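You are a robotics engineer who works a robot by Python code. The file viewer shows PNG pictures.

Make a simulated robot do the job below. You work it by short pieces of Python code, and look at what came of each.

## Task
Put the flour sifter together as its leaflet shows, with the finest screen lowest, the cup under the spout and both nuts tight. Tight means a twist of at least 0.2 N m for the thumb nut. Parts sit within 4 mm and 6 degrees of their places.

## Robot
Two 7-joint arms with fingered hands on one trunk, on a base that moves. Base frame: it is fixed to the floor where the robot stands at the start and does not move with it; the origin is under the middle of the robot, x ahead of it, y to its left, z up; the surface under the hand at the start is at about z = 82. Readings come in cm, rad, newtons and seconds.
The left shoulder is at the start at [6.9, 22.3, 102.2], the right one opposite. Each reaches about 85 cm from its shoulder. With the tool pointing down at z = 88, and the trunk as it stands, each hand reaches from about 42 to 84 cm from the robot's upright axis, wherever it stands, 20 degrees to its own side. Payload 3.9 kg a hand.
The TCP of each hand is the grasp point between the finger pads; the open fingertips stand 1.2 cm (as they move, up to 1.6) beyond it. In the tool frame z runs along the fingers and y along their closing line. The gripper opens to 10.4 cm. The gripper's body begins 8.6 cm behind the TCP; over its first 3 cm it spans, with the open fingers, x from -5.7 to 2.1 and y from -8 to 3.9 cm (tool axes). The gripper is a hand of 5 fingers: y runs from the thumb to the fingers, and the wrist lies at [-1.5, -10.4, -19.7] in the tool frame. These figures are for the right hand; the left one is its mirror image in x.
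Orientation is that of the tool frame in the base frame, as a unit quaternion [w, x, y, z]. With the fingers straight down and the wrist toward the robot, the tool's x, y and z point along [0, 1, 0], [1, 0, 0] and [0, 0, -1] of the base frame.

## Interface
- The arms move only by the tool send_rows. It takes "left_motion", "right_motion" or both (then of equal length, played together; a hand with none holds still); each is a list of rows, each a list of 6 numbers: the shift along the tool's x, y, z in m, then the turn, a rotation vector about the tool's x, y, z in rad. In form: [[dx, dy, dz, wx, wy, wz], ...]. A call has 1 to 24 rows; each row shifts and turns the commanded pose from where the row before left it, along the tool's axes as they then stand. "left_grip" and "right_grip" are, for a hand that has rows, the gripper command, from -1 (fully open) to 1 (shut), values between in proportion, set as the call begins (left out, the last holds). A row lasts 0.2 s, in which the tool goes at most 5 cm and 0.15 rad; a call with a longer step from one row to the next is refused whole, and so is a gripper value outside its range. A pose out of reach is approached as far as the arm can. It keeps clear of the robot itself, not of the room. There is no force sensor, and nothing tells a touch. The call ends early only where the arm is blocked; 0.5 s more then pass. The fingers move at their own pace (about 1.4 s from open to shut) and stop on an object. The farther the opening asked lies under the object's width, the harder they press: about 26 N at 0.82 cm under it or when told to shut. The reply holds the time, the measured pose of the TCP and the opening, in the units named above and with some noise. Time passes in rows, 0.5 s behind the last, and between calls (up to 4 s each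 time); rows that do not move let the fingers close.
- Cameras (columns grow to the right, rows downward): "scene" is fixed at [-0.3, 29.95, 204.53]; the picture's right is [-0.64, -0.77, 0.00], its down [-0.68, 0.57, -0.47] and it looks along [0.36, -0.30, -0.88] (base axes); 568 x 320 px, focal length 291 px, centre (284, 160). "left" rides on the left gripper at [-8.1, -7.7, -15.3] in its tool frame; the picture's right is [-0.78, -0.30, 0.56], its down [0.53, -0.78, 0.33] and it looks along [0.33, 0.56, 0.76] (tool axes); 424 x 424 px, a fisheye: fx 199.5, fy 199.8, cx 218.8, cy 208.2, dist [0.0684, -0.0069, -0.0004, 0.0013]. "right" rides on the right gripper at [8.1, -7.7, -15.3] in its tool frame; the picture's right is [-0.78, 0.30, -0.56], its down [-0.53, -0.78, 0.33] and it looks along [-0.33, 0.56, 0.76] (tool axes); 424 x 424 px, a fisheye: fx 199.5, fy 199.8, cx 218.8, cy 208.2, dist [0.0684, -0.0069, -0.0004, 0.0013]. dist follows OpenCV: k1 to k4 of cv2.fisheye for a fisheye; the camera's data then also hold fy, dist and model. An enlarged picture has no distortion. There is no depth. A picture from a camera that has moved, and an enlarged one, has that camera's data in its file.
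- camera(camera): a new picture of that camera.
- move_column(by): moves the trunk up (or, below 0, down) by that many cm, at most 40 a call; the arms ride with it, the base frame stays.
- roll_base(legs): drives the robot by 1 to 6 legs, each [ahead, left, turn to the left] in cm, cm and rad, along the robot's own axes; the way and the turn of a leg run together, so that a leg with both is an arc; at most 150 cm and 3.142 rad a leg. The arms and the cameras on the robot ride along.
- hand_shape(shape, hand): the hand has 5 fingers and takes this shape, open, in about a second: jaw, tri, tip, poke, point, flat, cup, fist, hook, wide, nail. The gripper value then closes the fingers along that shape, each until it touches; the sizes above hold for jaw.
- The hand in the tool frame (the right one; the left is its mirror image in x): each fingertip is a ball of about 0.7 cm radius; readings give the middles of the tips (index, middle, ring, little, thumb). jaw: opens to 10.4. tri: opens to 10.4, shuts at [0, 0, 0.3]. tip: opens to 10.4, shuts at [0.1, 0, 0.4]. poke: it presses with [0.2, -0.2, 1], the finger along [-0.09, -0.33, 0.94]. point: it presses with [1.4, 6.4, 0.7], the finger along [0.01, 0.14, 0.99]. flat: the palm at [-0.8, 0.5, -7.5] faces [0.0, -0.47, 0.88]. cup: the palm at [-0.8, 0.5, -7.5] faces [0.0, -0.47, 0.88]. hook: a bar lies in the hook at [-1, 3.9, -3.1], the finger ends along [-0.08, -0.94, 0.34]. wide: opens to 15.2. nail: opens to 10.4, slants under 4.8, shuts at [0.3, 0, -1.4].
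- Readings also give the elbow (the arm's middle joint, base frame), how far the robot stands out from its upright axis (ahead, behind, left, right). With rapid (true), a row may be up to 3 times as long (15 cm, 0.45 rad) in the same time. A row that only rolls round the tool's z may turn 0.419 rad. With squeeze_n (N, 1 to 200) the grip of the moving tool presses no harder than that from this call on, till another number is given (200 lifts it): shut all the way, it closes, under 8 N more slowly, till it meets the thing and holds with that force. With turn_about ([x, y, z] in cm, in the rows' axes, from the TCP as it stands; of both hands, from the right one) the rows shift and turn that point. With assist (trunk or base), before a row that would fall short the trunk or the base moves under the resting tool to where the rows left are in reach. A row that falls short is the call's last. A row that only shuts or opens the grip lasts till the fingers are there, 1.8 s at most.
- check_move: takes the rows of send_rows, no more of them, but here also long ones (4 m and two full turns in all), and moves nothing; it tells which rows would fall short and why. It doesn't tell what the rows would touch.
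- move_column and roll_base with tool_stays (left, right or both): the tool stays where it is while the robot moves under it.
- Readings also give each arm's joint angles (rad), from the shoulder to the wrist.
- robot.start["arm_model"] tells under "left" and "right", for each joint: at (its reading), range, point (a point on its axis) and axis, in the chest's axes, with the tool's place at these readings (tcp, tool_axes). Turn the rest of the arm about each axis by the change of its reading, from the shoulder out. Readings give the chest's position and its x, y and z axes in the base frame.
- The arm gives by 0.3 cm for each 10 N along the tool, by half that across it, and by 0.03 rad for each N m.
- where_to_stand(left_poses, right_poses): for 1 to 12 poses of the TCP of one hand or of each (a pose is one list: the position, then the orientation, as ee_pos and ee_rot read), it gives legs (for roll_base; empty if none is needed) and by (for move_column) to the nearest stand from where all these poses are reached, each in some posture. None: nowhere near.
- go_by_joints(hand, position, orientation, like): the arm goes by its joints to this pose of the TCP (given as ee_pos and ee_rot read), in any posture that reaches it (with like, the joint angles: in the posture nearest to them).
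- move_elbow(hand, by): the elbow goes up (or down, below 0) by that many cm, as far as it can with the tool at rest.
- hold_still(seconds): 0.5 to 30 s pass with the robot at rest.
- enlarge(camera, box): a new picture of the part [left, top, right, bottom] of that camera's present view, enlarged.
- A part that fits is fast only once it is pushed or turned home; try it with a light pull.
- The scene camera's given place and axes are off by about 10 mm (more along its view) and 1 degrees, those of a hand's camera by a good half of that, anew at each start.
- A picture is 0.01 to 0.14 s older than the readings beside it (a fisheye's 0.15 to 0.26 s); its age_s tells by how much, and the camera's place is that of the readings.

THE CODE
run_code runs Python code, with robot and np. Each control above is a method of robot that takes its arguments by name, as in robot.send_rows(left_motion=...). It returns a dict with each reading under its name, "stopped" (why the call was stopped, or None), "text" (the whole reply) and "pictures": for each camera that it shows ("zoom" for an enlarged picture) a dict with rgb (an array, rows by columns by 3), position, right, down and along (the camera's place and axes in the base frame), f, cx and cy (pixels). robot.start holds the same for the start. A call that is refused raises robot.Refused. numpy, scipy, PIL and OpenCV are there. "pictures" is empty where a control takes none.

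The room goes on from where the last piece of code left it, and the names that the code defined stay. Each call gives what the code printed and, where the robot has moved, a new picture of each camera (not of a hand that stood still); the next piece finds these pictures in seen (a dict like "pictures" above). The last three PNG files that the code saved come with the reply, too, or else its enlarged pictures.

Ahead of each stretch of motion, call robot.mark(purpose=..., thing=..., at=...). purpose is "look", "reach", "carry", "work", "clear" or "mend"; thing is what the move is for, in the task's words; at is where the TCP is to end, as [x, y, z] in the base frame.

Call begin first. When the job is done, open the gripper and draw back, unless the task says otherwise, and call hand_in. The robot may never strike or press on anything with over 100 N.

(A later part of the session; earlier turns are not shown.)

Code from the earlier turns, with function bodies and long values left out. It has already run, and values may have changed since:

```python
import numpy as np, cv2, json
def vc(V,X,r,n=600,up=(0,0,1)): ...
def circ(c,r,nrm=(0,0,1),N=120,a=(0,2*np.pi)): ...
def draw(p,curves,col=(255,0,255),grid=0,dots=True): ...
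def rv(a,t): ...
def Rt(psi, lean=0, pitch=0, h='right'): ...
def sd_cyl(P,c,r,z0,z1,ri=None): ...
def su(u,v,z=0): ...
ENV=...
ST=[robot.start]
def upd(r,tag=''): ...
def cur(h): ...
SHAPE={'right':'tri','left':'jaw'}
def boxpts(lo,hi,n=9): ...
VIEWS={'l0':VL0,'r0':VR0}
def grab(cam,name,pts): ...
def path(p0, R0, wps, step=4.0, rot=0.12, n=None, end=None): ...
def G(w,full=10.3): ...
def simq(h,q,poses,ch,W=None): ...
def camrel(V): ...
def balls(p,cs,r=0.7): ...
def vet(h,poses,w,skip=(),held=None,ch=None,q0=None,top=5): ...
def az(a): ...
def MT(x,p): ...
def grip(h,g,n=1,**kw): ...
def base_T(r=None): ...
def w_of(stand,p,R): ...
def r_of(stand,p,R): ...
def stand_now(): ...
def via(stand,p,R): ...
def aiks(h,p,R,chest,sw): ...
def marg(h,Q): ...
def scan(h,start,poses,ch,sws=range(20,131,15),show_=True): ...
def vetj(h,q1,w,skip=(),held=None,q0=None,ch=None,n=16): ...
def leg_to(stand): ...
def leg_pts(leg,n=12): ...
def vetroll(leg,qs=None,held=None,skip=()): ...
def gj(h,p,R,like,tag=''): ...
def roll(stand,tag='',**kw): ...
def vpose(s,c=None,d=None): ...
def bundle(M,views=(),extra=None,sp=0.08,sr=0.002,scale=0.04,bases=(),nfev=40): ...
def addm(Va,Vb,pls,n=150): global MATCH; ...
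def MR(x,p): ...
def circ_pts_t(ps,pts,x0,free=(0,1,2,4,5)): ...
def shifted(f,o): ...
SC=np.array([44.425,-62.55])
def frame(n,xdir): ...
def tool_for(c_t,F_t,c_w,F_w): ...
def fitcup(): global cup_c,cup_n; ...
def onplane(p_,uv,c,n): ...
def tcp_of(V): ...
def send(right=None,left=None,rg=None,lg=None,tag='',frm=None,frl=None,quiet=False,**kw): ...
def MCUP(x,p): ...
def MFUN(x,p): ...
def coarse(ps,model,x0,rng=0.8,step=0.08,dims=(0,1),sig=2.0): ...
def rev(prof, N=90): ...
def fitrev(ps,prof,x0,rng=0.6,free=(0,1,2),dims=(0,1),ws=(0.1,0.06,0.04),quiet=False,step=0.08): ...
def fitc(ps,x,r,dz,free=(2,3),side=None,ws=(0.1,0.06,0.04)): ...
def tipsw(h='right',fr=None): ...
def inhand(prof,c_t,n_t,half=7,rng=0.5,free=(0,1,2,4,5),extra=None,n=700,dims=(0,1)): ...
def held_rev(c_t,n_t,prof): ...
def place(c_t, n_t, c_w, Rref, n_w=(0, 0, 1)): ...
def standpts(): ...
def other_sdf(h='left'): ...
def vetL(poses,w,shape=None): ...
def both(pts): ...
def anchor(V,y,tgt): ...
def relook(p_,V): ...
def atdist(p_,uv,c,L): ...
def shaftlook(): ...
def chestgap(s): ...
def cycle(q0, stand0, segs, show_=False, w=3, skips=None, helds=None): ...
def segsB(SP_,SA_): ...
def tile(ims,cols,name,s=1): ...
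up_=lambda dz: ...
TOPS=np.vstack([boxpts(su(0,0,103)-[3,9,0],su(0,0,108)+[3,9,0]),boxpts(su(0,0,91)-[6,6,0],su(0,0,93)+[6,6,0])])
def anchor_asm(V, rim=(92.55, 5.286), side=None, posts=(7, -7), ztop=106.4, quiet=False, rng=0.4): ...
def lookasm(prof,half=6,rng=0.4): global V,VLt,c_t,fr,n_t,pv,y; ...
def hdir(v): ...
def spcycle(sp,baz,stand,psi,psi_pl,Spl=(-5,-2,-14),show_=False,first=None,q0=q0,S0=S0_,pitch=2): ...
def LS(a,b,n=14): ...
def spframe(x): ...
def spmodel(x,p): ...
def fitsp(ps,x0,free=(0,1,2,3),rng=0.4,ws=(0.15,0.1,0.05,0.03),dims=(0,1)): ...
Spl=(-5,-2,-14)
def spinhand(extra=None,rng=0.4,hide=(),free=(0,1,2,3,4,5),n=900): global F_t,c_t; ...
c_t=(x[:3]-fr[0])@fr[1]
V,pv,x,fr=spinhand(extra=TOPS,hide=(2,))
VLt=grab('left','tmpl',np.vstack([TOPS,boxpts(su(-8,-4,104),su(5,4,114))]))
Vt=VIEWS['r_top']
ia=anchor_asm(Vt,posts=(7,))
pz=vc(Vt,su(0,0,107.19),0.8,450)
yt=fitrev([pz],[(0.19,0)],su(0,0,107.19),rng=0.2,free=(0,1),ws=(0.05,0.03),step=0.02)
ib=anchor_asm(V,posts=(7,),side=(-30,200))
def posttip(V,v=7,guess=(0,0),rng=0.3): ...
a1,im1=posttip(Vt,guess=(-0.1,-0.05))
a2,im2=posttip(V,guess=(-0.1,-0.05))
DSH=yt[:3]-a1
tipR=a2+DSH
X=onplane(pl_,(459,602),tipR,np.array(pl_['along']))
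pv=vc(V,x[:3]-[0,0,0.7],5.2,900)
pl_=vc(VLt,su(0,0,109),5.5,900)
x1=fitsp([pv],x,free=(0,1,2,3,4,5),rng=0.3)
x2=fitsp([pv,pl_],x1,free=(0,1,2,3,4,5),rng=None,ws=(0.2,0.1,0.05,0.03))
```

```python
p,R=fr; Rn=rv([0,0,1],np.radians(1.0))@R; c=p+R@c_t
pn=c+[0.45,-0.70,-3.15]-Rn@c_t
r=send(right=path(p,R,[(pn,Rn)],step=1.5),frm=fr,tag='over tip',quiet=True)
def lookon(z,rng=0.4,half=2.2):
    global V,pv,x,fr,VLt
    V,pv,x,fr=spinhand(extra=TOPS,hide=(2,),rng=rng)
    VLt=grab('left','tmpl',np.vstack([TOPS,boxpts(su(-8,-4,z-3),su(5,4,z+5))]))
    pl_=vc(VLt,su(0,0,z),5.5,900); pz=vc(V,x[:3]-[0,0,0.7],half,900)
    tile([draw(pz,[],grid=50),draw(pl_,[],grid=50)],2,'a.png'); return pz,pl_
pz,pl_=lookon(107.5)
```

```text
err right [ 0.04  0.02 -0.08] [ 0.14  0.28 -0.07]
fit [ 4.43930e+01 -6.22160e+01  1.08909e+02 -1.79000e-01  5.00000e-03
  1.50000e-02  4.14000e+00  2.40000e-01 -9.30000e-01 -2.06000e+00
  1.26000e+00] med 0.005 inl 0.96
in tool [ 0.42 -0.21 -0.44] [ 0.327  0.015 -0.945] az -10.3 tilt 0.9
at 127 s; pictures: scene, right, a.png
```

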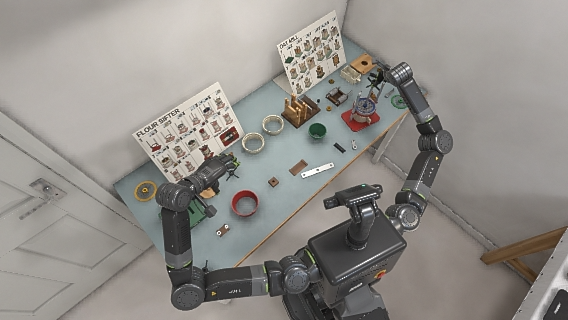

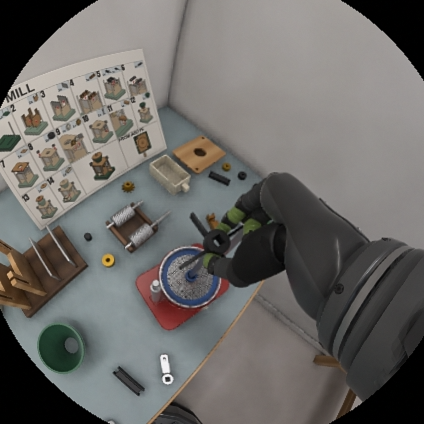

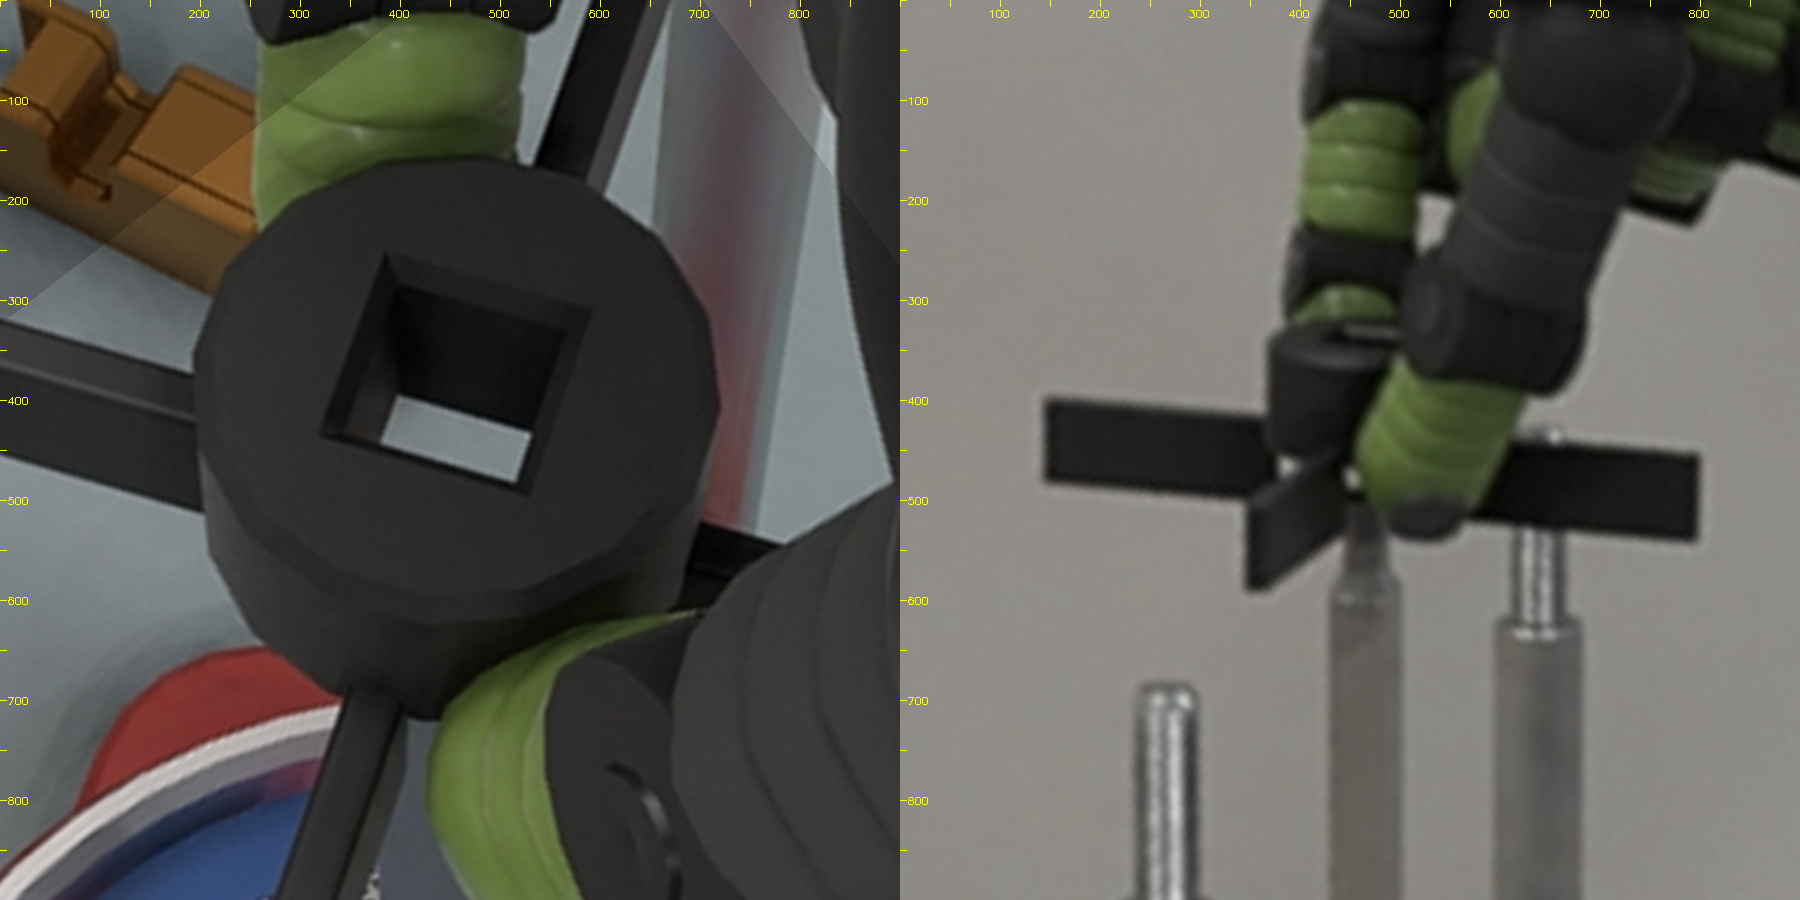

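```python
a2,im2=posttip(V,guess=x[:2]-SC,rng=0.5); tipR=a2+DSH; print(a2-su(0,7,106.4),'spider rel tip',np.round(x[:3]-tipR,2))
pw_=vc(V,su(0,0,104),9,900)
tile([im2,draw(pw_,[circ(tipR-[0,0,dz],0.36,N=12) for dz in (0,2,4,6,8,10,12,14)])],2,'a.png')
```

```text
[-0.0099785   0.02713297  0.        ] spider rel tip [-0.03  0.14  1.72]
at 127 s; pictures: a.png
```

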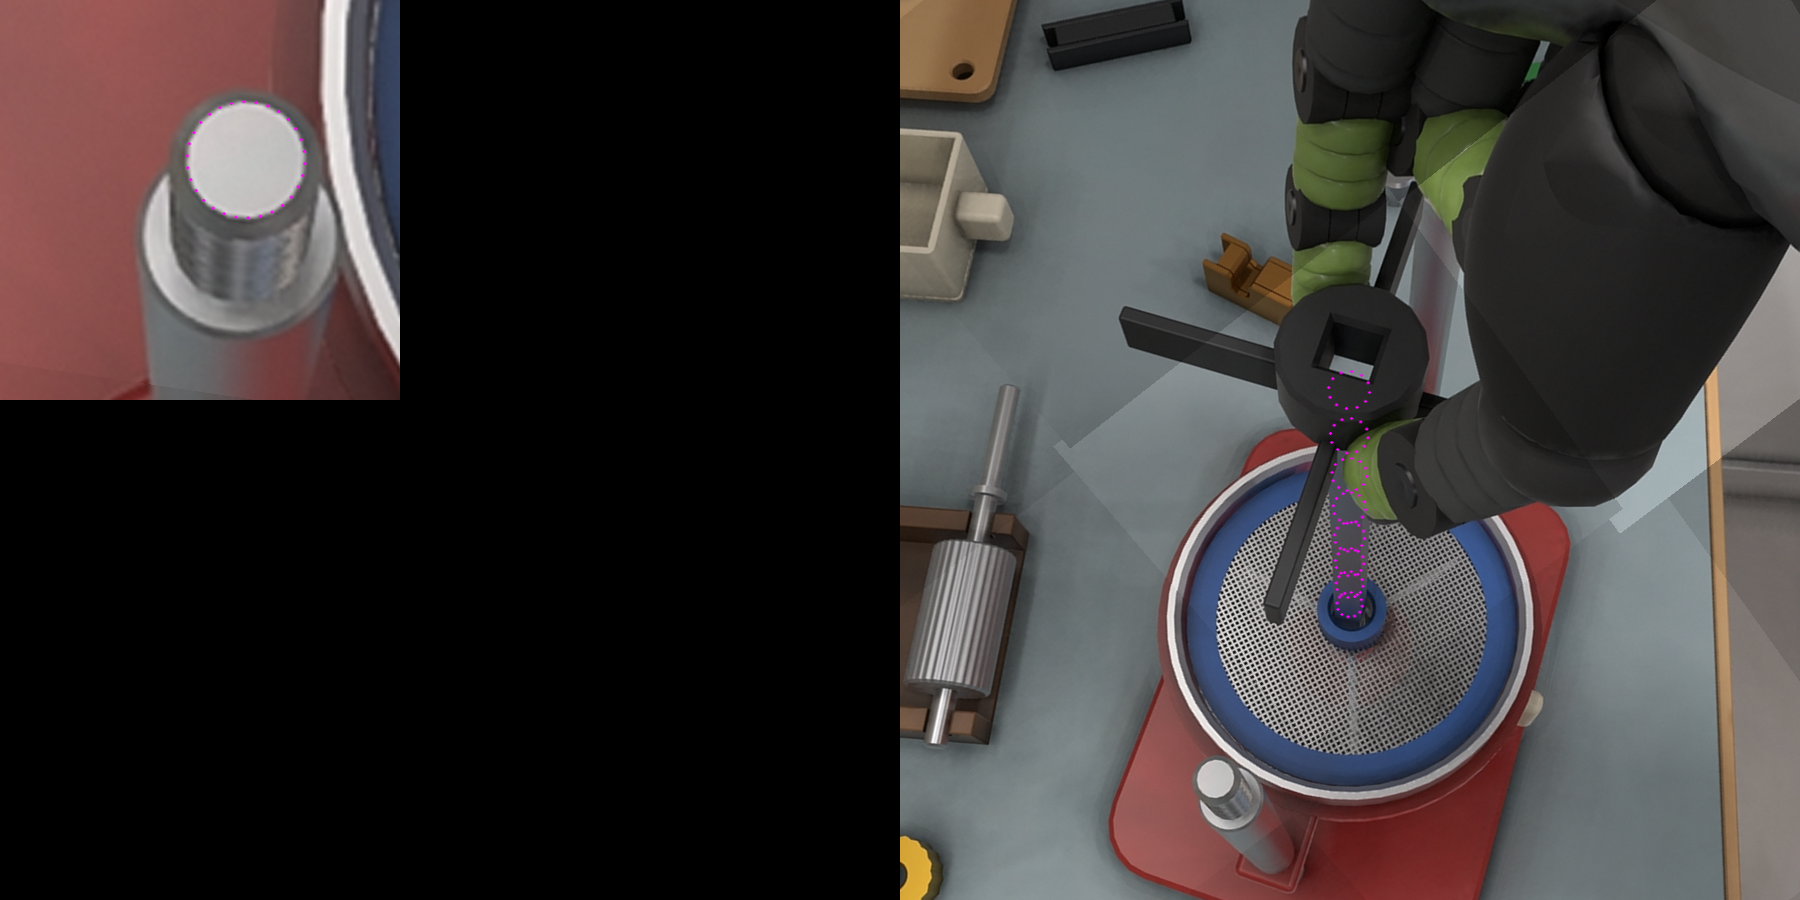

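```python
p,R=fr
r=send(right=[(p+[0.05,-0.08,-0.3],R),(p+[0.05,-0.08,-0.9],R),(p+[0.05,-0.08,-1.5],R)],frm=fr,tag='on tip',quiet=True)
pz,pl_=lookon(106.5)
```

```text
err right [-0.24  0.32 -0.04] [ 0.04 -0.02  0.09]
fit [ 4.43340e+01 -6.20140e+01  1.07315e+02 -1.79000e-01  2.00000e-03
  1.20000e-02  4.14000e+00  2.40000e-01 -9.30000e-01 -2.06000e+00
  1.26000e+00] med 0.005 inl 0.98
in tool [ 0.41 -0.19 -0.41] [ 0.325  0.015 -0.946] az -10.3 tilt 0.7
at 129 s; pictures: scene, right, a.png
```

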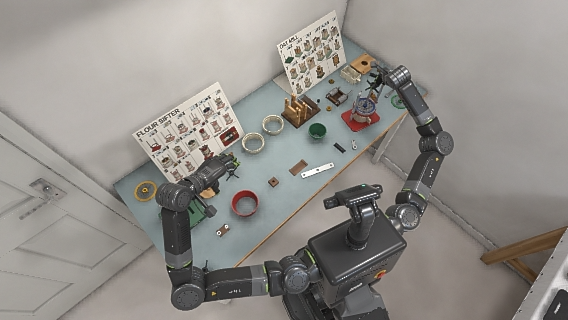

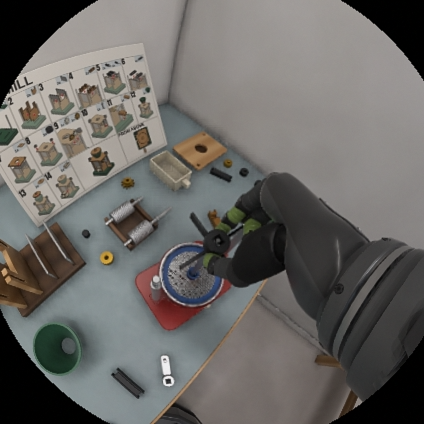

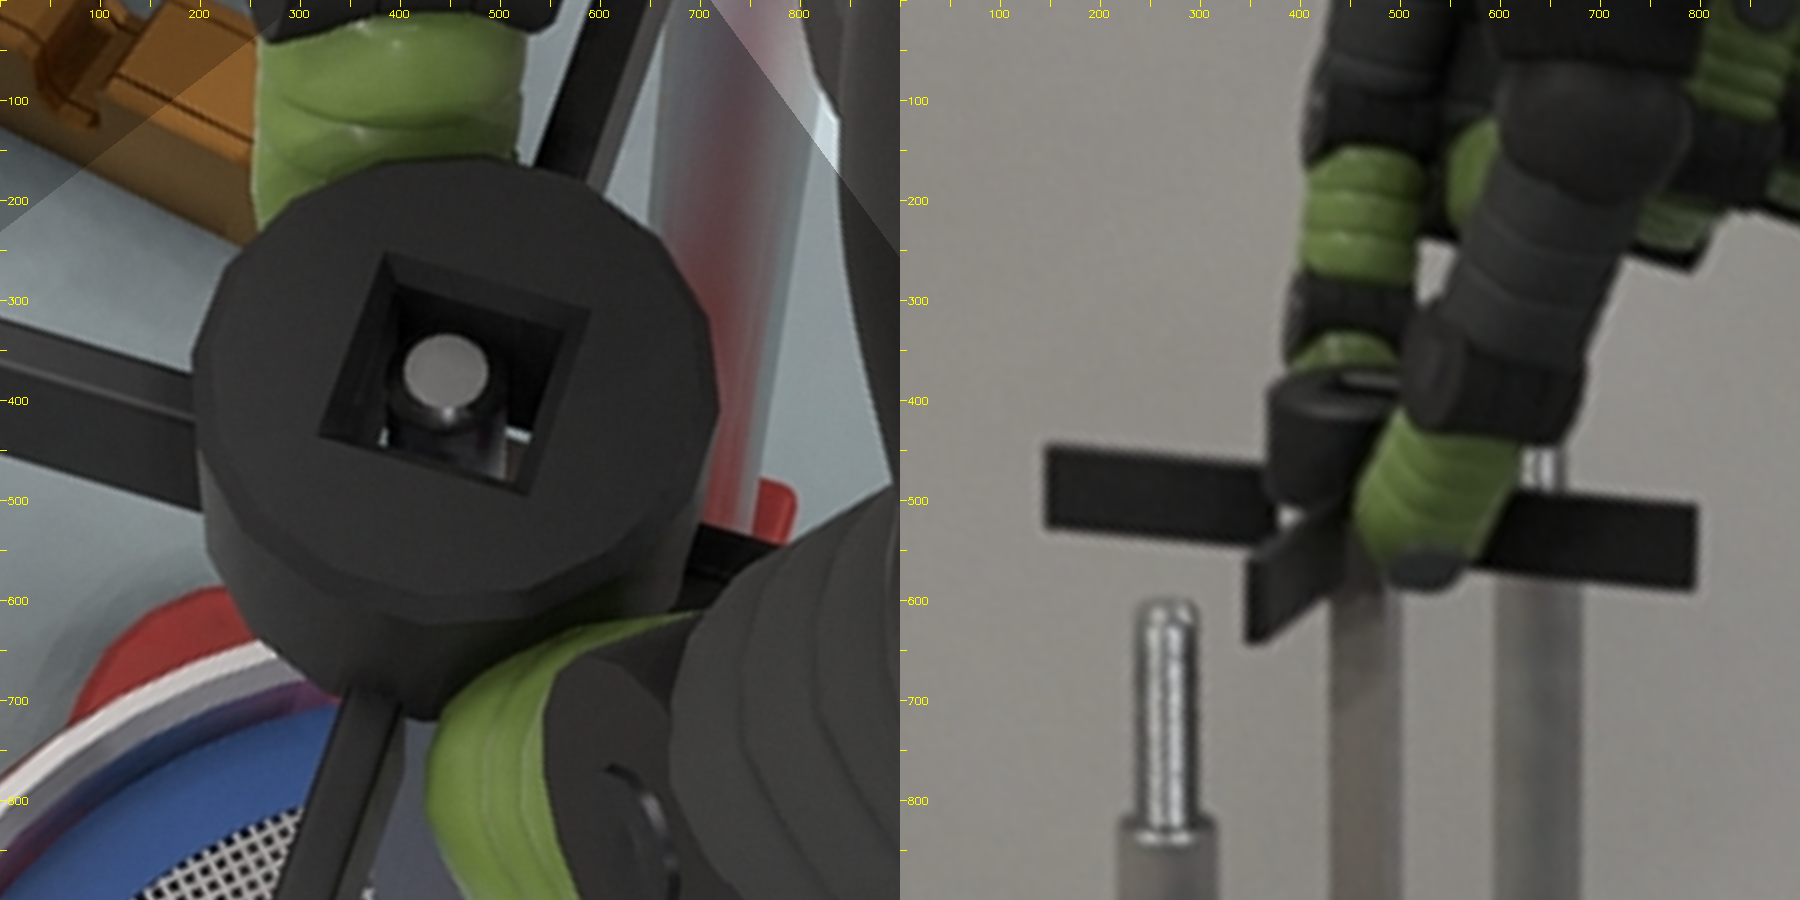

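```python
p,R=fr
r=send(right=[(p+[0.04,-0.06,-d],R) for d in (0.3,0.8,1.5,2.3,3.0)],frm=fr,tag='on square',quiet=True)
pz,pl_=lookon(104)
```

```text
err right [-0.2  -0.3  -0.15] [0.   0.06 0.12]
fit [ 4.42910e+01 -6.23750e+01  1.04259e+02 -1.71000e-01  1.40000e-02
 -3.00000e-03  4.14000e+00  2.40000e-01 -9.30000e-01 -2.06000e+00
  1.26000e+00] med 0.005 inl 0.96
in tool [ 0.41 -0.1  -0.43] [ 0.329  0.035 -0.944] az -9.8 tilt 0.8
at 130 s; pictures: scene, right, a.png
```

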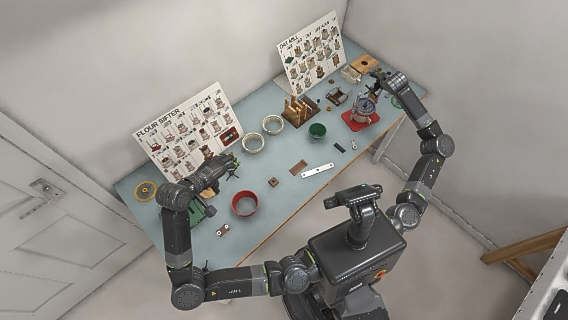

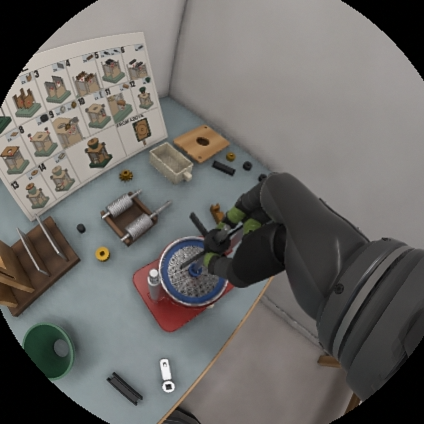

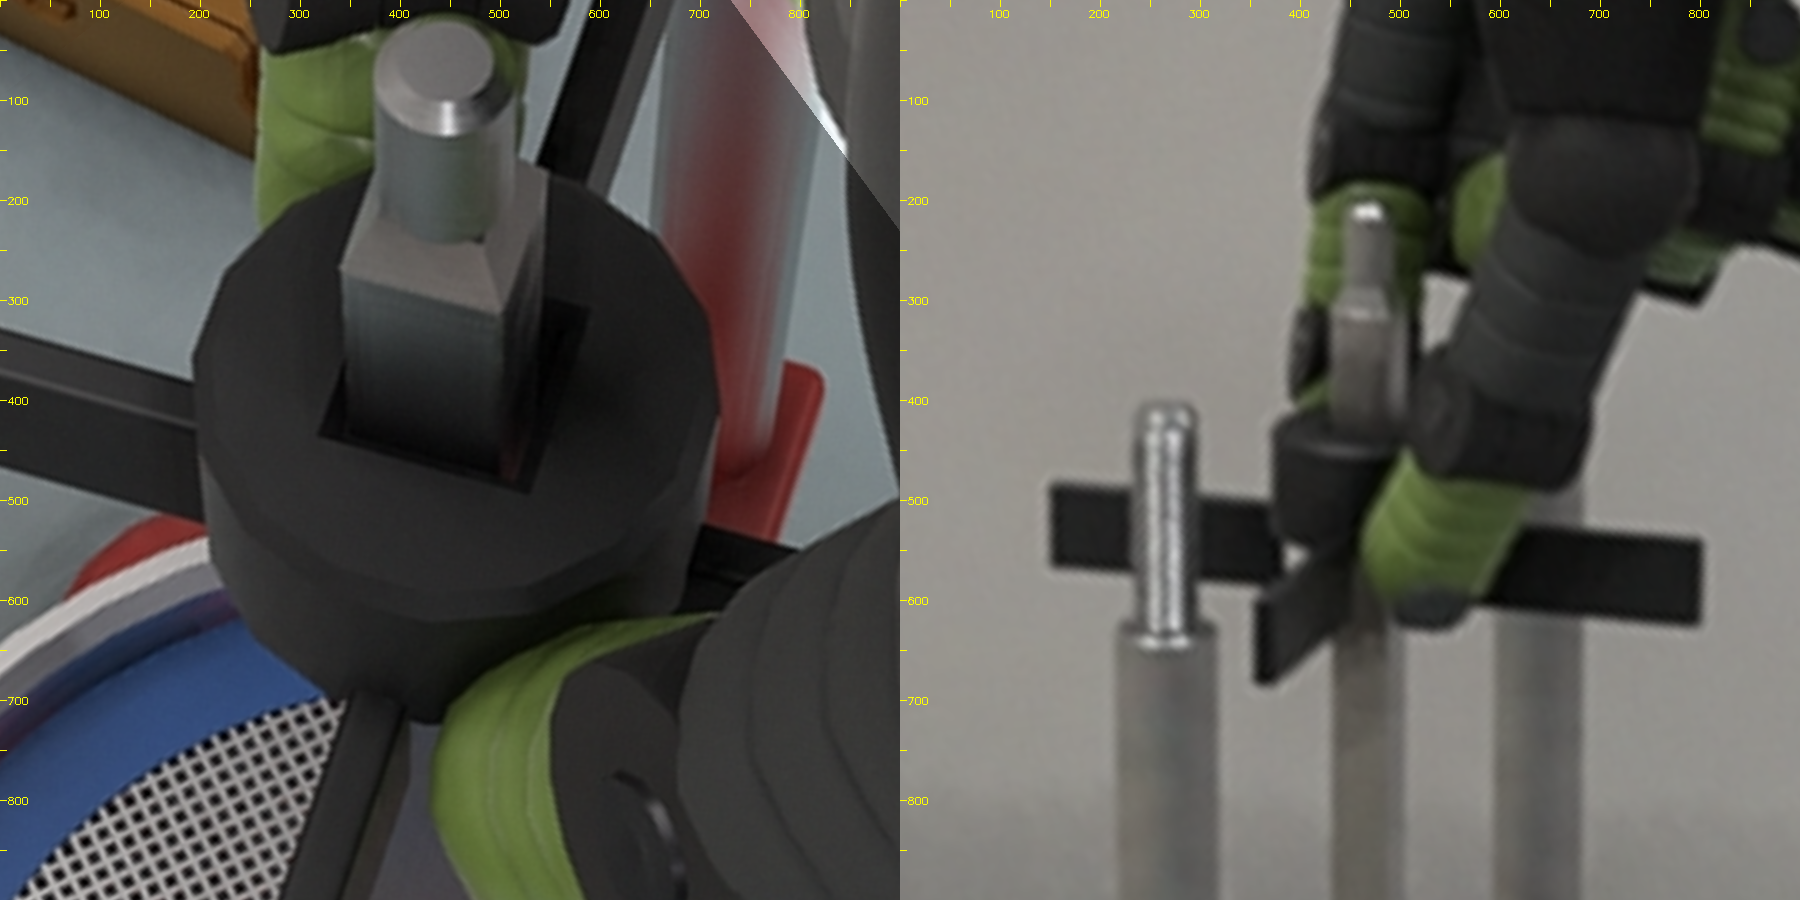

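```python
p,R=fr
ps=path(p,R,[(p+[0.1,-0.07,-1.5],R),(p+[0.12,-0.07,-10.0],R)],step=1.6)
q=vet('right',ps,2.2)
r=send(right=ps,frm=fr,tag='slide spA',quiet=True)
V,pv,x,fr=spinhand(extra=TOPS,hide=(2,),rng=0.3)
VLt=grab('left','tmpl',np.vstack([TOPS,boxpts(su(-8,-4,90),su(5,4,108))]))
tile([vc(V,su(0,0,93),6,900),draw(vc(VLt,su(0,0,93),6,900),[],grid=50)],2,'a.png')
```

```text
rows 9 margin 0.49 (row 0 j6) dq 0.03 q [1.83, 1.15, -1.37, 1.51, 1.02, -1.34, 1.37] sw 80 elb [4.0, -57.0, 104.0] [(0.5, 'shaft', 'index', 0), (1.2, 'postR', 'ring', 3), (2.2, 'funnel', 'little', 8), (3.2, 'sring', 'thumb', 8), (3.3, 'postL', 'cam', 8)]
  err right [ 0.05 -0.11 -0.03] [0.04 0.03 0.17]
fit [ 4.4671e+01 -6.2622e+01  9.4404e+01 -1.6800e-01  2.2000e-02 -9.0000e-03
  4.1400e+00  2.4000e-01 -9.3000e-01 -2.0600e+00  1.2600e+00] med 0.005 inl 0.94
in tool [ 0.43 -0.1  -0.45] [ 0.333  0.044 -0.942] az -9.6 tilt 1.4
at 132 s; pictures: scene, right, a.png
```

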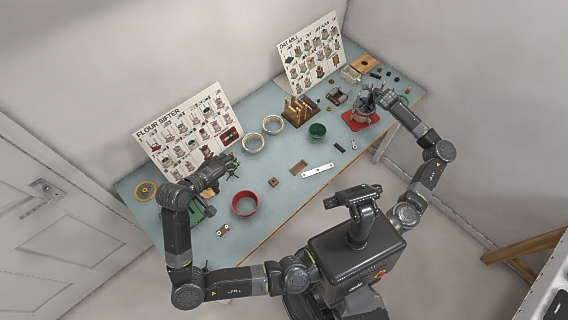

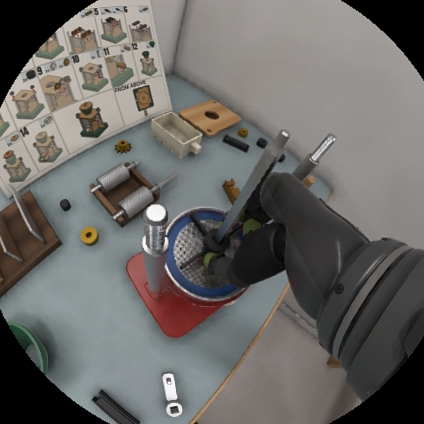

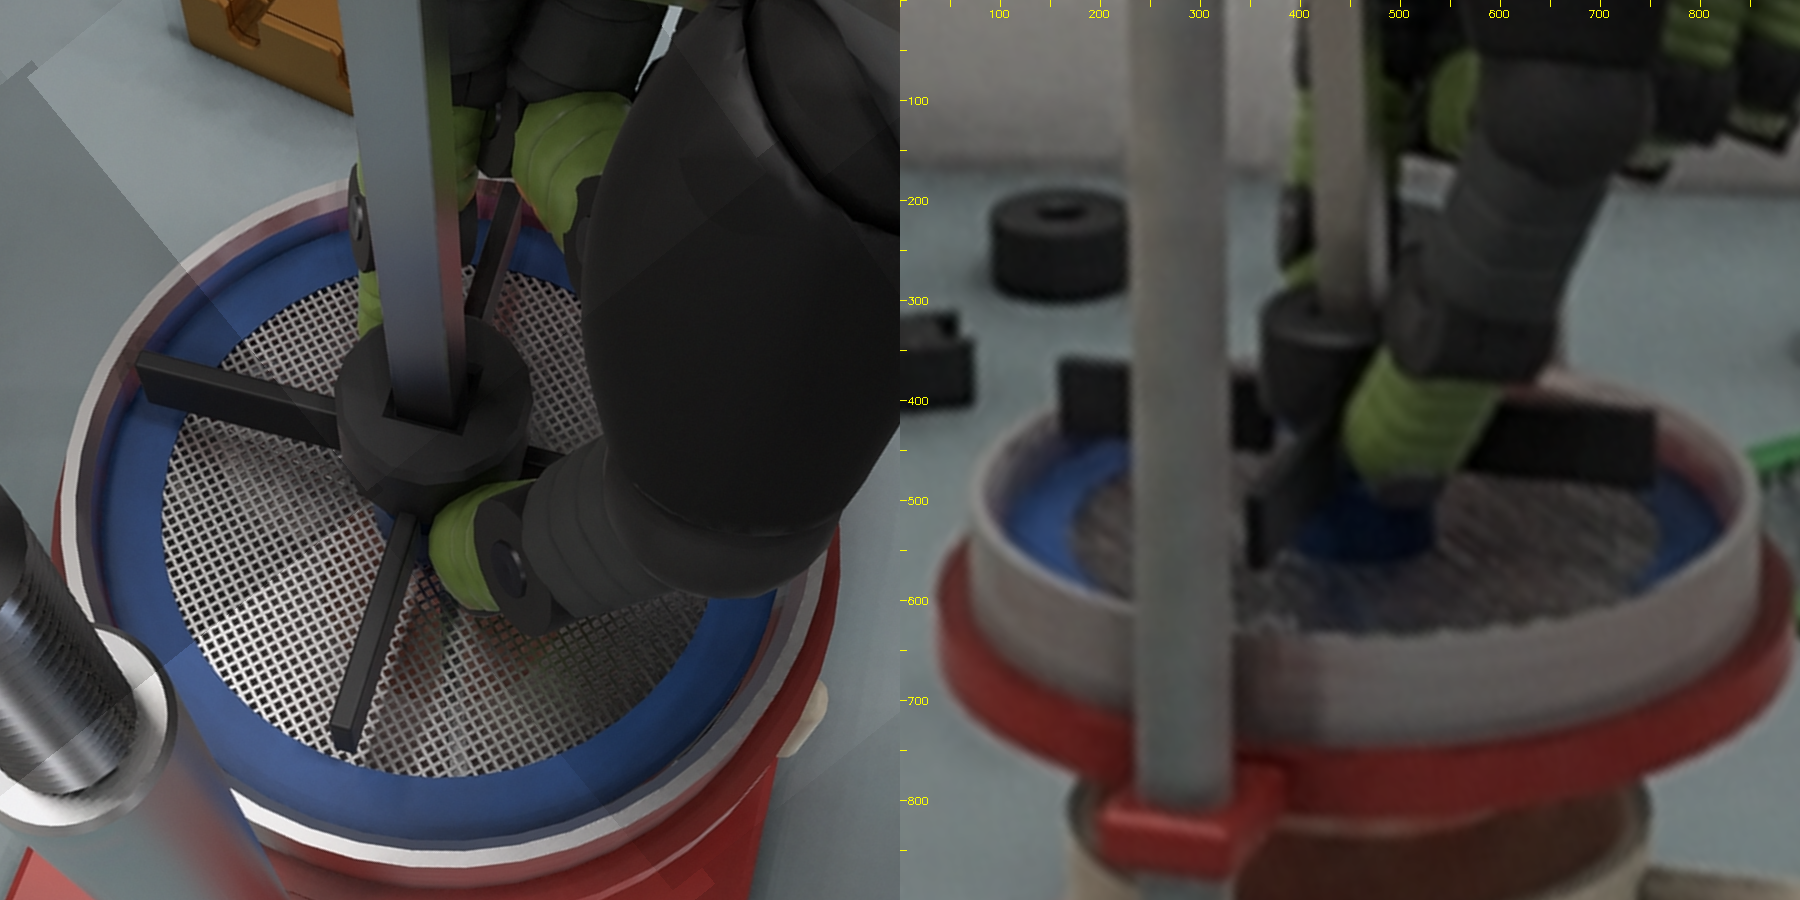

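```python
p,R=fr
r=send(right=[(p+[-0.08,0,-0.4],R),(p+[-0.1,0,-0.75],R)],frm=fr,tag='seat spA',quiet=True)
VL_a=grab('left','tmpl',boxpts(su(-8,-4,90),su(5,4,98)))
p,R=cur('right')
robot.mark(purpose='clear',thing='first sweeper',at=[float(v) for v in p+[-2,3,19]])
grip('right',0.27)
V,VLt,fr=both(np.vstack([TOPS,boxpts(su(-7,-7,90),su(7,7,97))]))
tile([draw(vc(VL_a,su(0,0,93),6,620),[],grid=50),draw(vc(VLt,su(0,0,93),6,620),[],grid=50),vc(V,su(0,0,93),6,620)],3,'a.png')
```

```text
err right [-0.08  0.07  0.35] [-0.14 -0.23  0.15]
grip t 134.5 None w 3.98 [[0.0, 2.63, 0.41], [-0.97, -0.44, -4.82], [-2.56, -0.71, -5.57], [-3.66, -0.95, -6.23], [-0.03, -2.97, 0.35]]
at 135 s; pictures: scene, right, a.png
```

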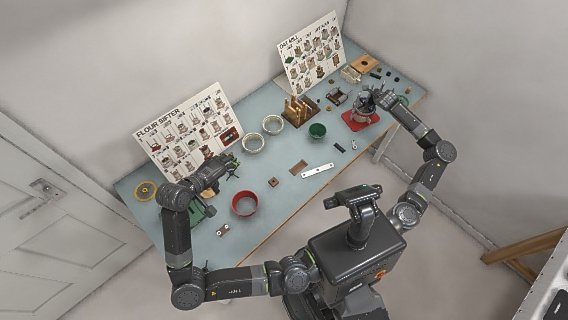

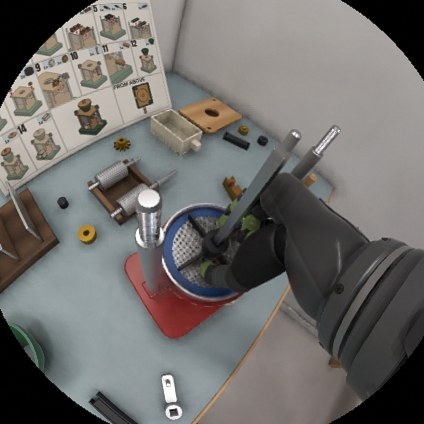

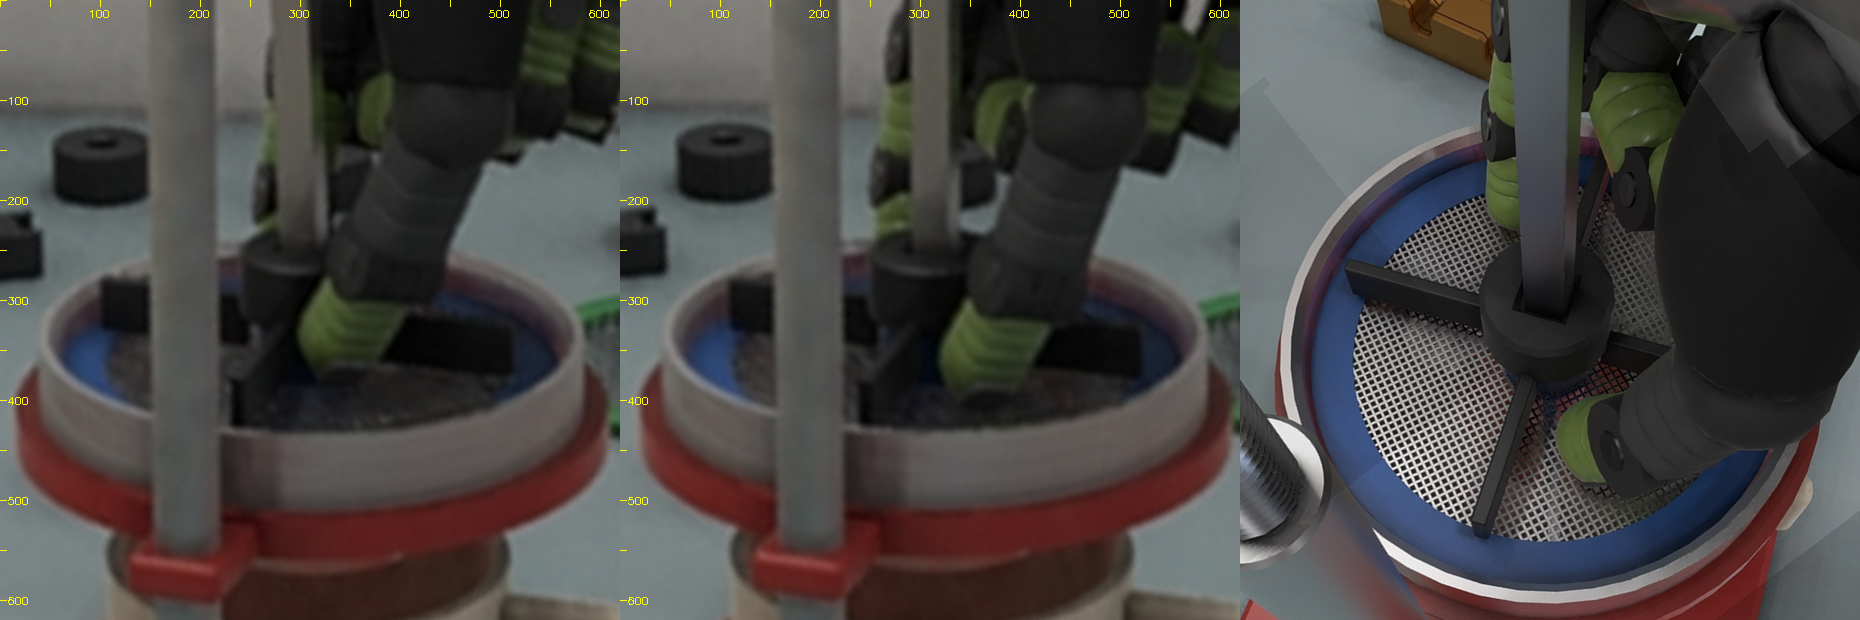

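```python
p,R=cur('right'); q0=np.array(ST[0]['right_joint angles']); S0_=stand_now()
exitw=[(p+[-0.6,0,3],R),(p+[-2,0,15.5],R),(p+[-1,4,19.5],Rt(-58,16,4))]
RA_=np.array([68.45,-23.07,85.92]); RB_=np.array([66.08,-8.88,85.92])
def ringpose(c,psi,pitch,r=4.87,dz=-1.2):
    R=Rt(psi,0,pitch); return np.array(c)-az(psi)*r+[0,0,dz]-R@np.array([0,0,0.35]),R
def hring(R,g,c,prof=((5.29,0),(5.29,-1.55),(4.8,-4.1))): return held_rev((np.array(c)-g)@R,R.T@[0,0,1.],prof)
SHAPE['right']='tri'
for nm,c in (('ringA',RA_),('ringB',RB_)):
  for psi,psp in ((0,-25),(10,-35),(-10,-15)):
    g,Rg=ringpose(c,psi,9); gp,Rp=ringpose(su(0,0,95.9),psp,9); h_=hring(Rg,g,c)
    print(nm,psi,psp)
    segs=[('move',exitw+[(g+[-4,-3,16],Rt(psi-10,3,9)),(g+[0,0,4],Rg),(g,Rg)]),('move',[(g+[0,0,5],Rg),(g+[-8,-10,22],Rt((psi+psp)/2,0,9)),(gp+[0,0,17],Rp)]),('move',[(gp,Rp)])]
    cycle(q0,S0_,segs,show_=True,w=2.2,skips={0:(nm,'shaft','funnel'),1:(nm,),2:()},helds={1:h_})
SHAPE['right']='tip'
```

```text
ringA 0 -25
  rows 22 margin 0.33 (row 6 j6) dq 0.08 q [1.72, 0.32, -1.47, 1.22, 0.96, -1.01, 0.79] sw 85 elb [25.0, -41.0, 101.0] [(1.0, 'postR', 'middle', 0), (1.7, 'table', 'thumb', 21), (3.6, 'sring', 'middle', 0), (4.2, 'postL', 'thumb', 0), (4.3, 'wood', 'little', 20)]
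  rows 17 margin 0.46 (row 14 j6) dq 0.07 q [2.19, 1.08, -1.25, 1.35, 1.28, -1.54, 0.39] sw 63 elb [4.0, -56.0, 110.0] [(1.0, 'table', 'held', 0), (1.3, 'shaft', 'held', 14), (2.0, 'postL', 'held', 13), (2.5, 'wood', 'held', 4), (2.8, 'postR', 'held', 16)]
  rows 7 margin 0.48 (row 0 j6) dq 0.08 q [1.87, 1.31, -1.37, 1.68, 1.2, -1.18, 0.59] sw 79 elb [-2.0, -58.0, 104.0] [(0.6, 'shaft', 'middle', 3), (1.7, 'funnel', 'thumb', 6), (2.8, 'sring', 'thumb', 6), (3.3, 'postR', 'little', 4), (4.2, 'postL', 'index', 4)]
ringA 10 -35
  rows 21 margin 0.33 (row 5 j6) dq 0.10 q [1.69, 0.36, -1.41, 1.18, 1.1, -0.93, 0.49] sw 81 elb [24.0, -42.0, 100.0] [(1.0, 'postR', 'middle', 0), (1.7, 'table', 'thumb', 20), (3.3, 'wood', 'palm', 20), (3.6, 'sring', 'middle', 0), (4.2, 'postL', 'thumb', 0)]
  rows 17 margin 0.40 (row 15 j6) dq 0.08 q [2.21, 1.04, -1.3, 1.4, 1.17, -1.61, 0.59] sw 67 elb [5.0, -56.0, 111.0] [(1.0, 'table', 'held', 0), (1.3, 'shaft', 'held', 14), (2.0, 'postL', 'held', 13), (2.1, 'wood', 'held', 4), (2.7, 'postR', 'held', 16)]
  rows 7 margin 0.42 (row 0 j6) dq 0.07 q [1.9, 1.27, -1.41, 1.72, 1.07, -1.29, 0.83] sw 80 elb [-0.0, -58.0, 105.0] [(0.6, 'shaft', 'middle', 3), (1.7, 'funnel', 'thumb', 6), (2.8, 'sring', 'thumb', 6), (3.6, 'postL', 'index', 4), (4.2, 'postR', 'little', 4)]
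ringA -10 -15
  rows 22 margin 0.32 (row 7 j6) dq 0.08 q [1.75, 0.26, -1.52, 1.21, 0.87, -1.11, 1.02] sw 87 elb [26.0, -39.0, 102.0] [(1.0, 'postR', 'middle', 0), (1.7, 'table', 'thumb', 21), (3.6, 'sring', 'middle', 0), (4.2, 'postL', 'thumb', 0), (5.1, 'wood', 'little', 19)]
  rows 17 margin 0.50 (row 16 j6) dq 0.11 q [2.17, 1.09, -1.21, 1.27, 1.39, -1.51, 0.16] sw 60 elb [4.0, -56.0, 110.0] [(1.0, 'table', 'held', 0), (1.4, 'shaft', 'held', 14), (2.0, 'postL', 'held', 13), (2.8, 'postR', 'held', 16), (3.0, 'wood', 'held', 4)]
  rows 7 margin 0.52 (row 0 j6) dq 0.08 q [1.83, 1.34, -1.32, 1.6, 1.37, -1.1, 0.3] sw 78 elb [-3.0, -58.0, 104.0] [(0.6, 'shaft', 'middle', 3), (1.7, 'funnel', 'thumb', 6), (2.4, 'postR', 'little', 3), (2.8, 'sring', 'thumb', 6), (4.6, 'postL', 'index', 3)]
ringB 0 -25
  rows 25 margin 0.31 (row 10 j6) dq 0.09 q [1.77, 0.06, -1.56, 1.24, 0.88, -1.13, 1.08] sw 89 elb [28.0, -33.0, 103.0] [(1.0, 'postR', 'middle', 0), (1.7, 'table', 'thumb', 24), (3.6, 'sring', 'middle', 0), (4.2, 'postL', 'thumb', 0), (5.8, 'ringA', 'little', 24)]
  rows 20 margin 0.36 (row 12 j6) dq 0.11 q [2.18, 1.08, -1.25, 1.35, 1.27, -1.55, 0.38] sw 63 elb [4.0, -56.0, 110.0] [(1.0, 'table', 'held', 0), (1.5, 'shaft', 'held', 17), (2.3, 'postL', 'held', 16), (2.8, 'postR', 'held', 19), (3.2, 'leaf1', 'held', 0)]
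  rows 7 margin 0.48 (row 0 j6) dq 0.08 q [1.86, 1.31, -1.36, 1.68, 1.2, -1.18, 0.58] sw 79 elb [-2.0, -58.0, 104.0] [(0.6, 'shaft', 'middle', 3), (1.7, 'funnel', 'thumb', 6), (2.8, 'sring', 'thumb', 6), (3.3, 'postR', 'little', 4), (4.2, 'postL', 'index', 4)]
ringB 10 -35
  rows 24 margin 0.33 (row 6 j6) dq 0.09 q [1.74, 0.13, -1.51, 1.25, 0.95, -1.02, 0.85] sw 86 elb [27.0, -35.0, 102.0] [(1.0, 'postR', 'middle', 0), (1.7, 'table', 'thumb', 23), (3.6, 'sring', 'middle', 0), (4.2, 'postL', 'thumb', 0), (5.2, 'ringA', 'little', 23)]
  rows 20 margin 0.32 (row 13 j6) dq 0.10 q [2.21, 1.04, -1.3, 1.4, 1.17, -1.61, 0.59] sw 67 elb [5.0, -56.0, 111.0] [(1.0, 'table', 'held', 0), (1.4, 'shaft', 'held', 17), (2.2, 'postL', 'held', 18), (2.7, 'postR', 'held', 19), (3.2, 'leaf1', 'held', 0)]
  rows 7 margin 0.42 (row 0 j6) dq 0.07 q [1.9, 1.27, -1.41, 1.72, 1.07, -1.29, 0.83] sw 80 elb [-0.0, -58.0, 105.0] [(0.6, 'shaft', 'middle', 3), (1.7, 'funnel', 'thumb', 6), (2.8, 'sring', 'thumb', 6), (3.6, 'postL', 'index', 4), (4.2, 'postR', 'little', 4)]
ringB -10 -15
  rows 25 margin 0.26 (row 11 j6) dq 0.09 q [1.79, -0.02, -1.6, 1.17, 0.85, -1.24, 1.26] sw 92 elb [28.0, -31.0, 103.0] [(1.0, 'postR', 'middle', 0), (1.7, 'table', 'thumb', 24), (3.6, 'sring', 'middle', 0), (4.2, 'postL', 'thumb', 0), (5.9, 'cup', 'middle', 0)]
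  rows 20 margin 0.38 (row 1 j2) dq 0.13 q [2.16, 1.09, -1.2, 1.27, 1.38, -1.51, 0.16] sw 60 elb [4.0, -56.0, 110.0] [(1.1, 'table', 'held', 0), (1.4, 'shaft', 'held', 17), (2.2, 'postL', 'held', 16), (2.8, 'postR', 'held', 19), (3.2, 'leaf1', 'held', 0)]
  rows 7 margin 0.52 (row 0 j6) dq 0.08 q [1.82, 1.34, -1.3, 1.6, 1.37, -1.11, 0.3] sw 78 elb [-3.0, -58.0, 104.0] [(0.6, 'shaft', 'middle', 3), (1.7, 'funnel', 'thumb', 6), (2.4, 'postR', 'little', 3), (2.8, 'sring', 'thumb', 6), (4.6, 'postL', 'index', 3)]
at 135 s; pictures: none, as the robot has not moved
```

```python
p,R=cur('right')
ps=path(p,R,exitw); q=vet('right',ps,4.0)
r=send(right=ps,frm=(p,R),tag='exit')
Vx=grab('right','r16',np.vstack([TOPS,boxpts(su(-7,-7,90),su(7,7,94))])); VLx=grab('left','l16',np.vstack([TOPS,boxpts(su(-7,-7,90),su(7,7,95))]))
g,Rg=ringpose(RA_,-5,9)
robot.mark(purpose='reach',thing='first ring',at=[float(v) for v in g])
r=upd(robot.hand_shape(shape='tri',hand='right'),'tri'); SHAPE['right']='tri'; print(r['right_width'],r['right_fingertips'])
p,R=cur('right')
ps=path(p,R,[(g+[-5,-5,16],Rt(-16,3,9)),(g+[0,0,3.5],Rg)]); q=vet('right',ps,3.4); 
tile([vc(Vx,su(0,0,93),6,800),draw(vc(VLx,su(0,0,93),6,800),[],grid=50)],2,'a.png')
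```

```text
rows 8 margin 0.33 (row 7 j6) dq 0.07 q [2.19, 0.96, -1.28, 1.31, 1.11, -1.68, 1.07] sw 67 elb [8.0, -55.0, 112.0] [(1.0, 'shaft', 'middle', 0), (1.1, 'postR', 'index', 2), (1.7, 'funnel', 'thumb', 0), (2.9, 'sring', 'thumb', 0), (4.0, 'postL', 'cam', 0)]
t 136.8 stopped None base [-5.11, -2.15, -0.253] chest [-2.17, -2.74, 103.64]
  right [43.3, -58.59, 112.47] [-0.006, 0.952, 0.269, 0.144] w 3.86 q [2.17, 0.96, -1.27, 1.33, 1.1, -1.68, 1.08] elb [7.72, -54.58, 111.36] sw 67
  err right [ 0.24  0.16 -0.25] [ 0.11 -0.07  0.13]
9.96 [[0.8, 5.79, 0.31], [-0.98, 5.5, 0.43], [-2.56, -0.71, -5.57], [-3.57, -0.77, -6.24], [0.07, -5.94, 0.27]]
  rows 15 margin 0.32 (row 1 j6) dq 0.08 q [1.77, 0.29, -1.46, 1.21, 0.95, -1.1, 0.87] sw 85 elb [25.0, -40.0, 103.0] [(1.9, 'ringA', 'thumb', 14), (4.5, 'wood', 'little', 13), (4.7, 'postL', 'middle', 1), (4.7, 'shaft', 'middle', 0), (5.1, 'table', 'thumb', 14)]
at 138 s; pictures: scene, right, a.png
```

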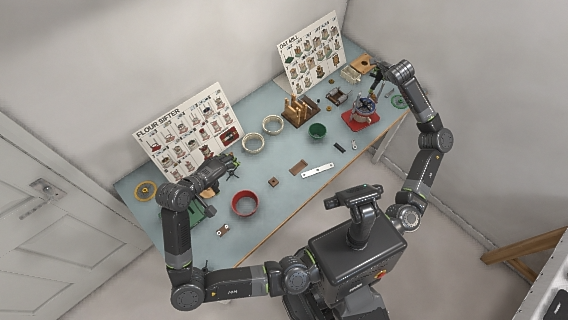

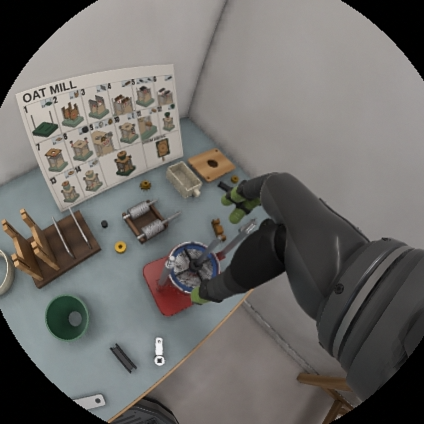

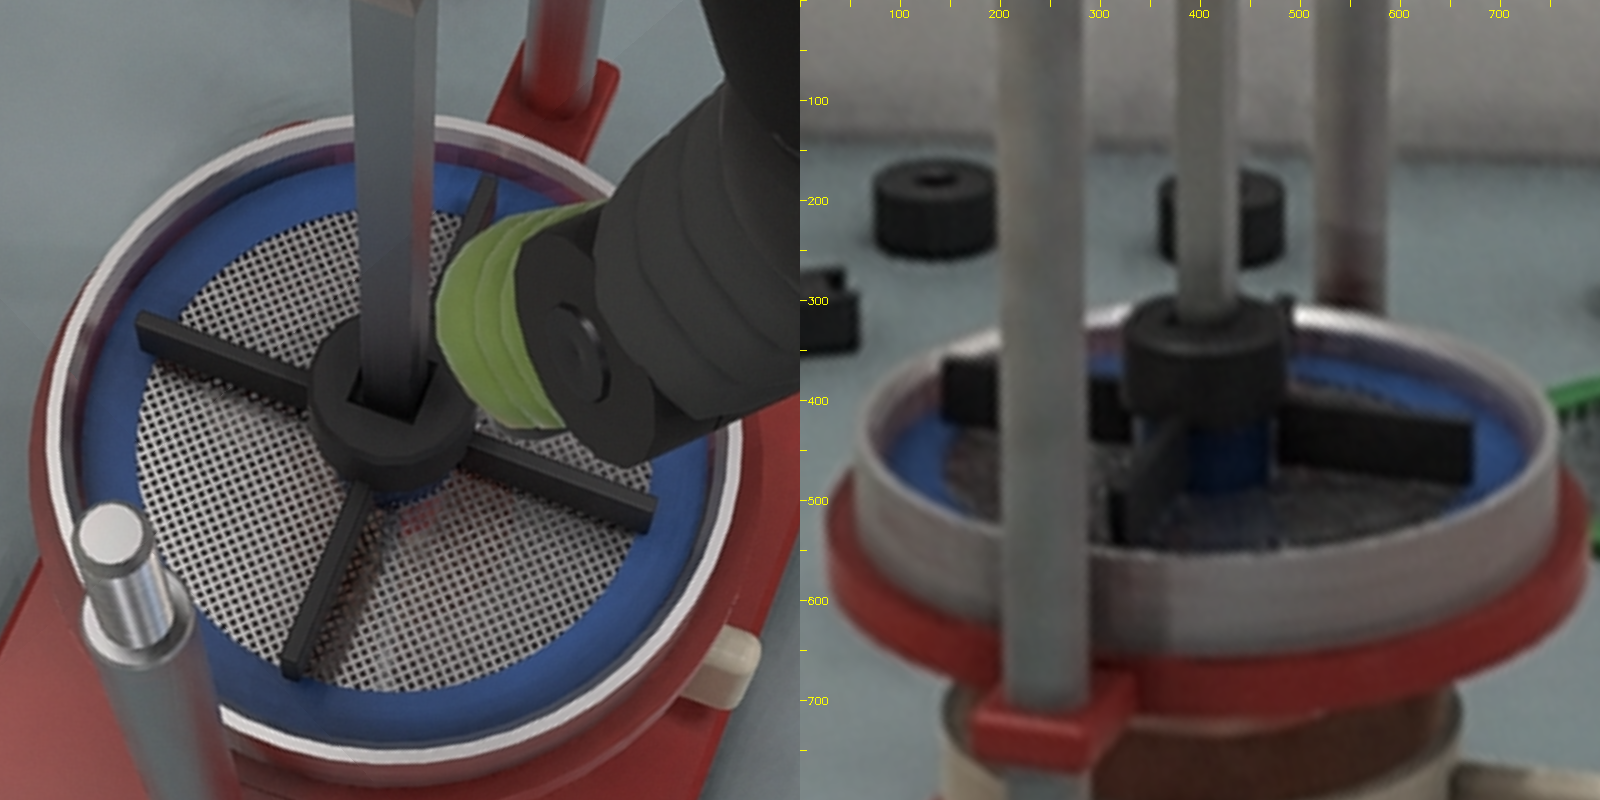

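```python
ENV['sp1']=lambda P:sd_cyl(P,SC,1.3,91.8,93.8)
r=send(right=ps,frm=(p,R),rg=0.35,tag='hover ringA')
print(r['right_fingertips'])
Vb=grab('right','r17',boxpts(RA_-[7,7,4],RA_+[7,7,4])); fr=tcp_of(Vb)
pb=vc(Vb,RA_-[0,0,1],7,1000)
RING=[(5.29,0),(4.45,-1.04,'far',1.5),(5.29,-1.54,'near')]
y=fitrev([pb],RING,RA_,rng=0.6,free=(0,1,2))
tile([draw(pb,[a for a,b in rev(RING)(y,pb)]+balls(pb,[tipsw(fr=fr)[i] for i in (0,1,4)]),grid=50)],1,'a.png')
```

```text
t 142.0 stopped None base [-5.11, -2.14, -0.253] chest [-1.73, -2.84, 102.9]
  right [63.82, -22.85, 88.59] [0.059, 0.734, 0.675, 0.051] w 3.38 q [1.8, 0.29, -1.45, 1.22, 0.96, -1.13, 0.86] elb [25.38, -40.6, 103.16] sw 85
  err right [ 0.28 -0.21  0.02] [-0.27  0.08  0.18]
[[0.79, 2.35, 0.37], [-0.91, 2.46, 0.42], [-2.56, -0.71, -5.57], [-3.57, -0.77, -6.24], [0.01, -2.52, 0.32]]
fit [ 68.498 -23.153  85.819   0.      0.      0.   ] med 0.007 inl 0.93
at 142 s; pictures: scene, right, a.png
```

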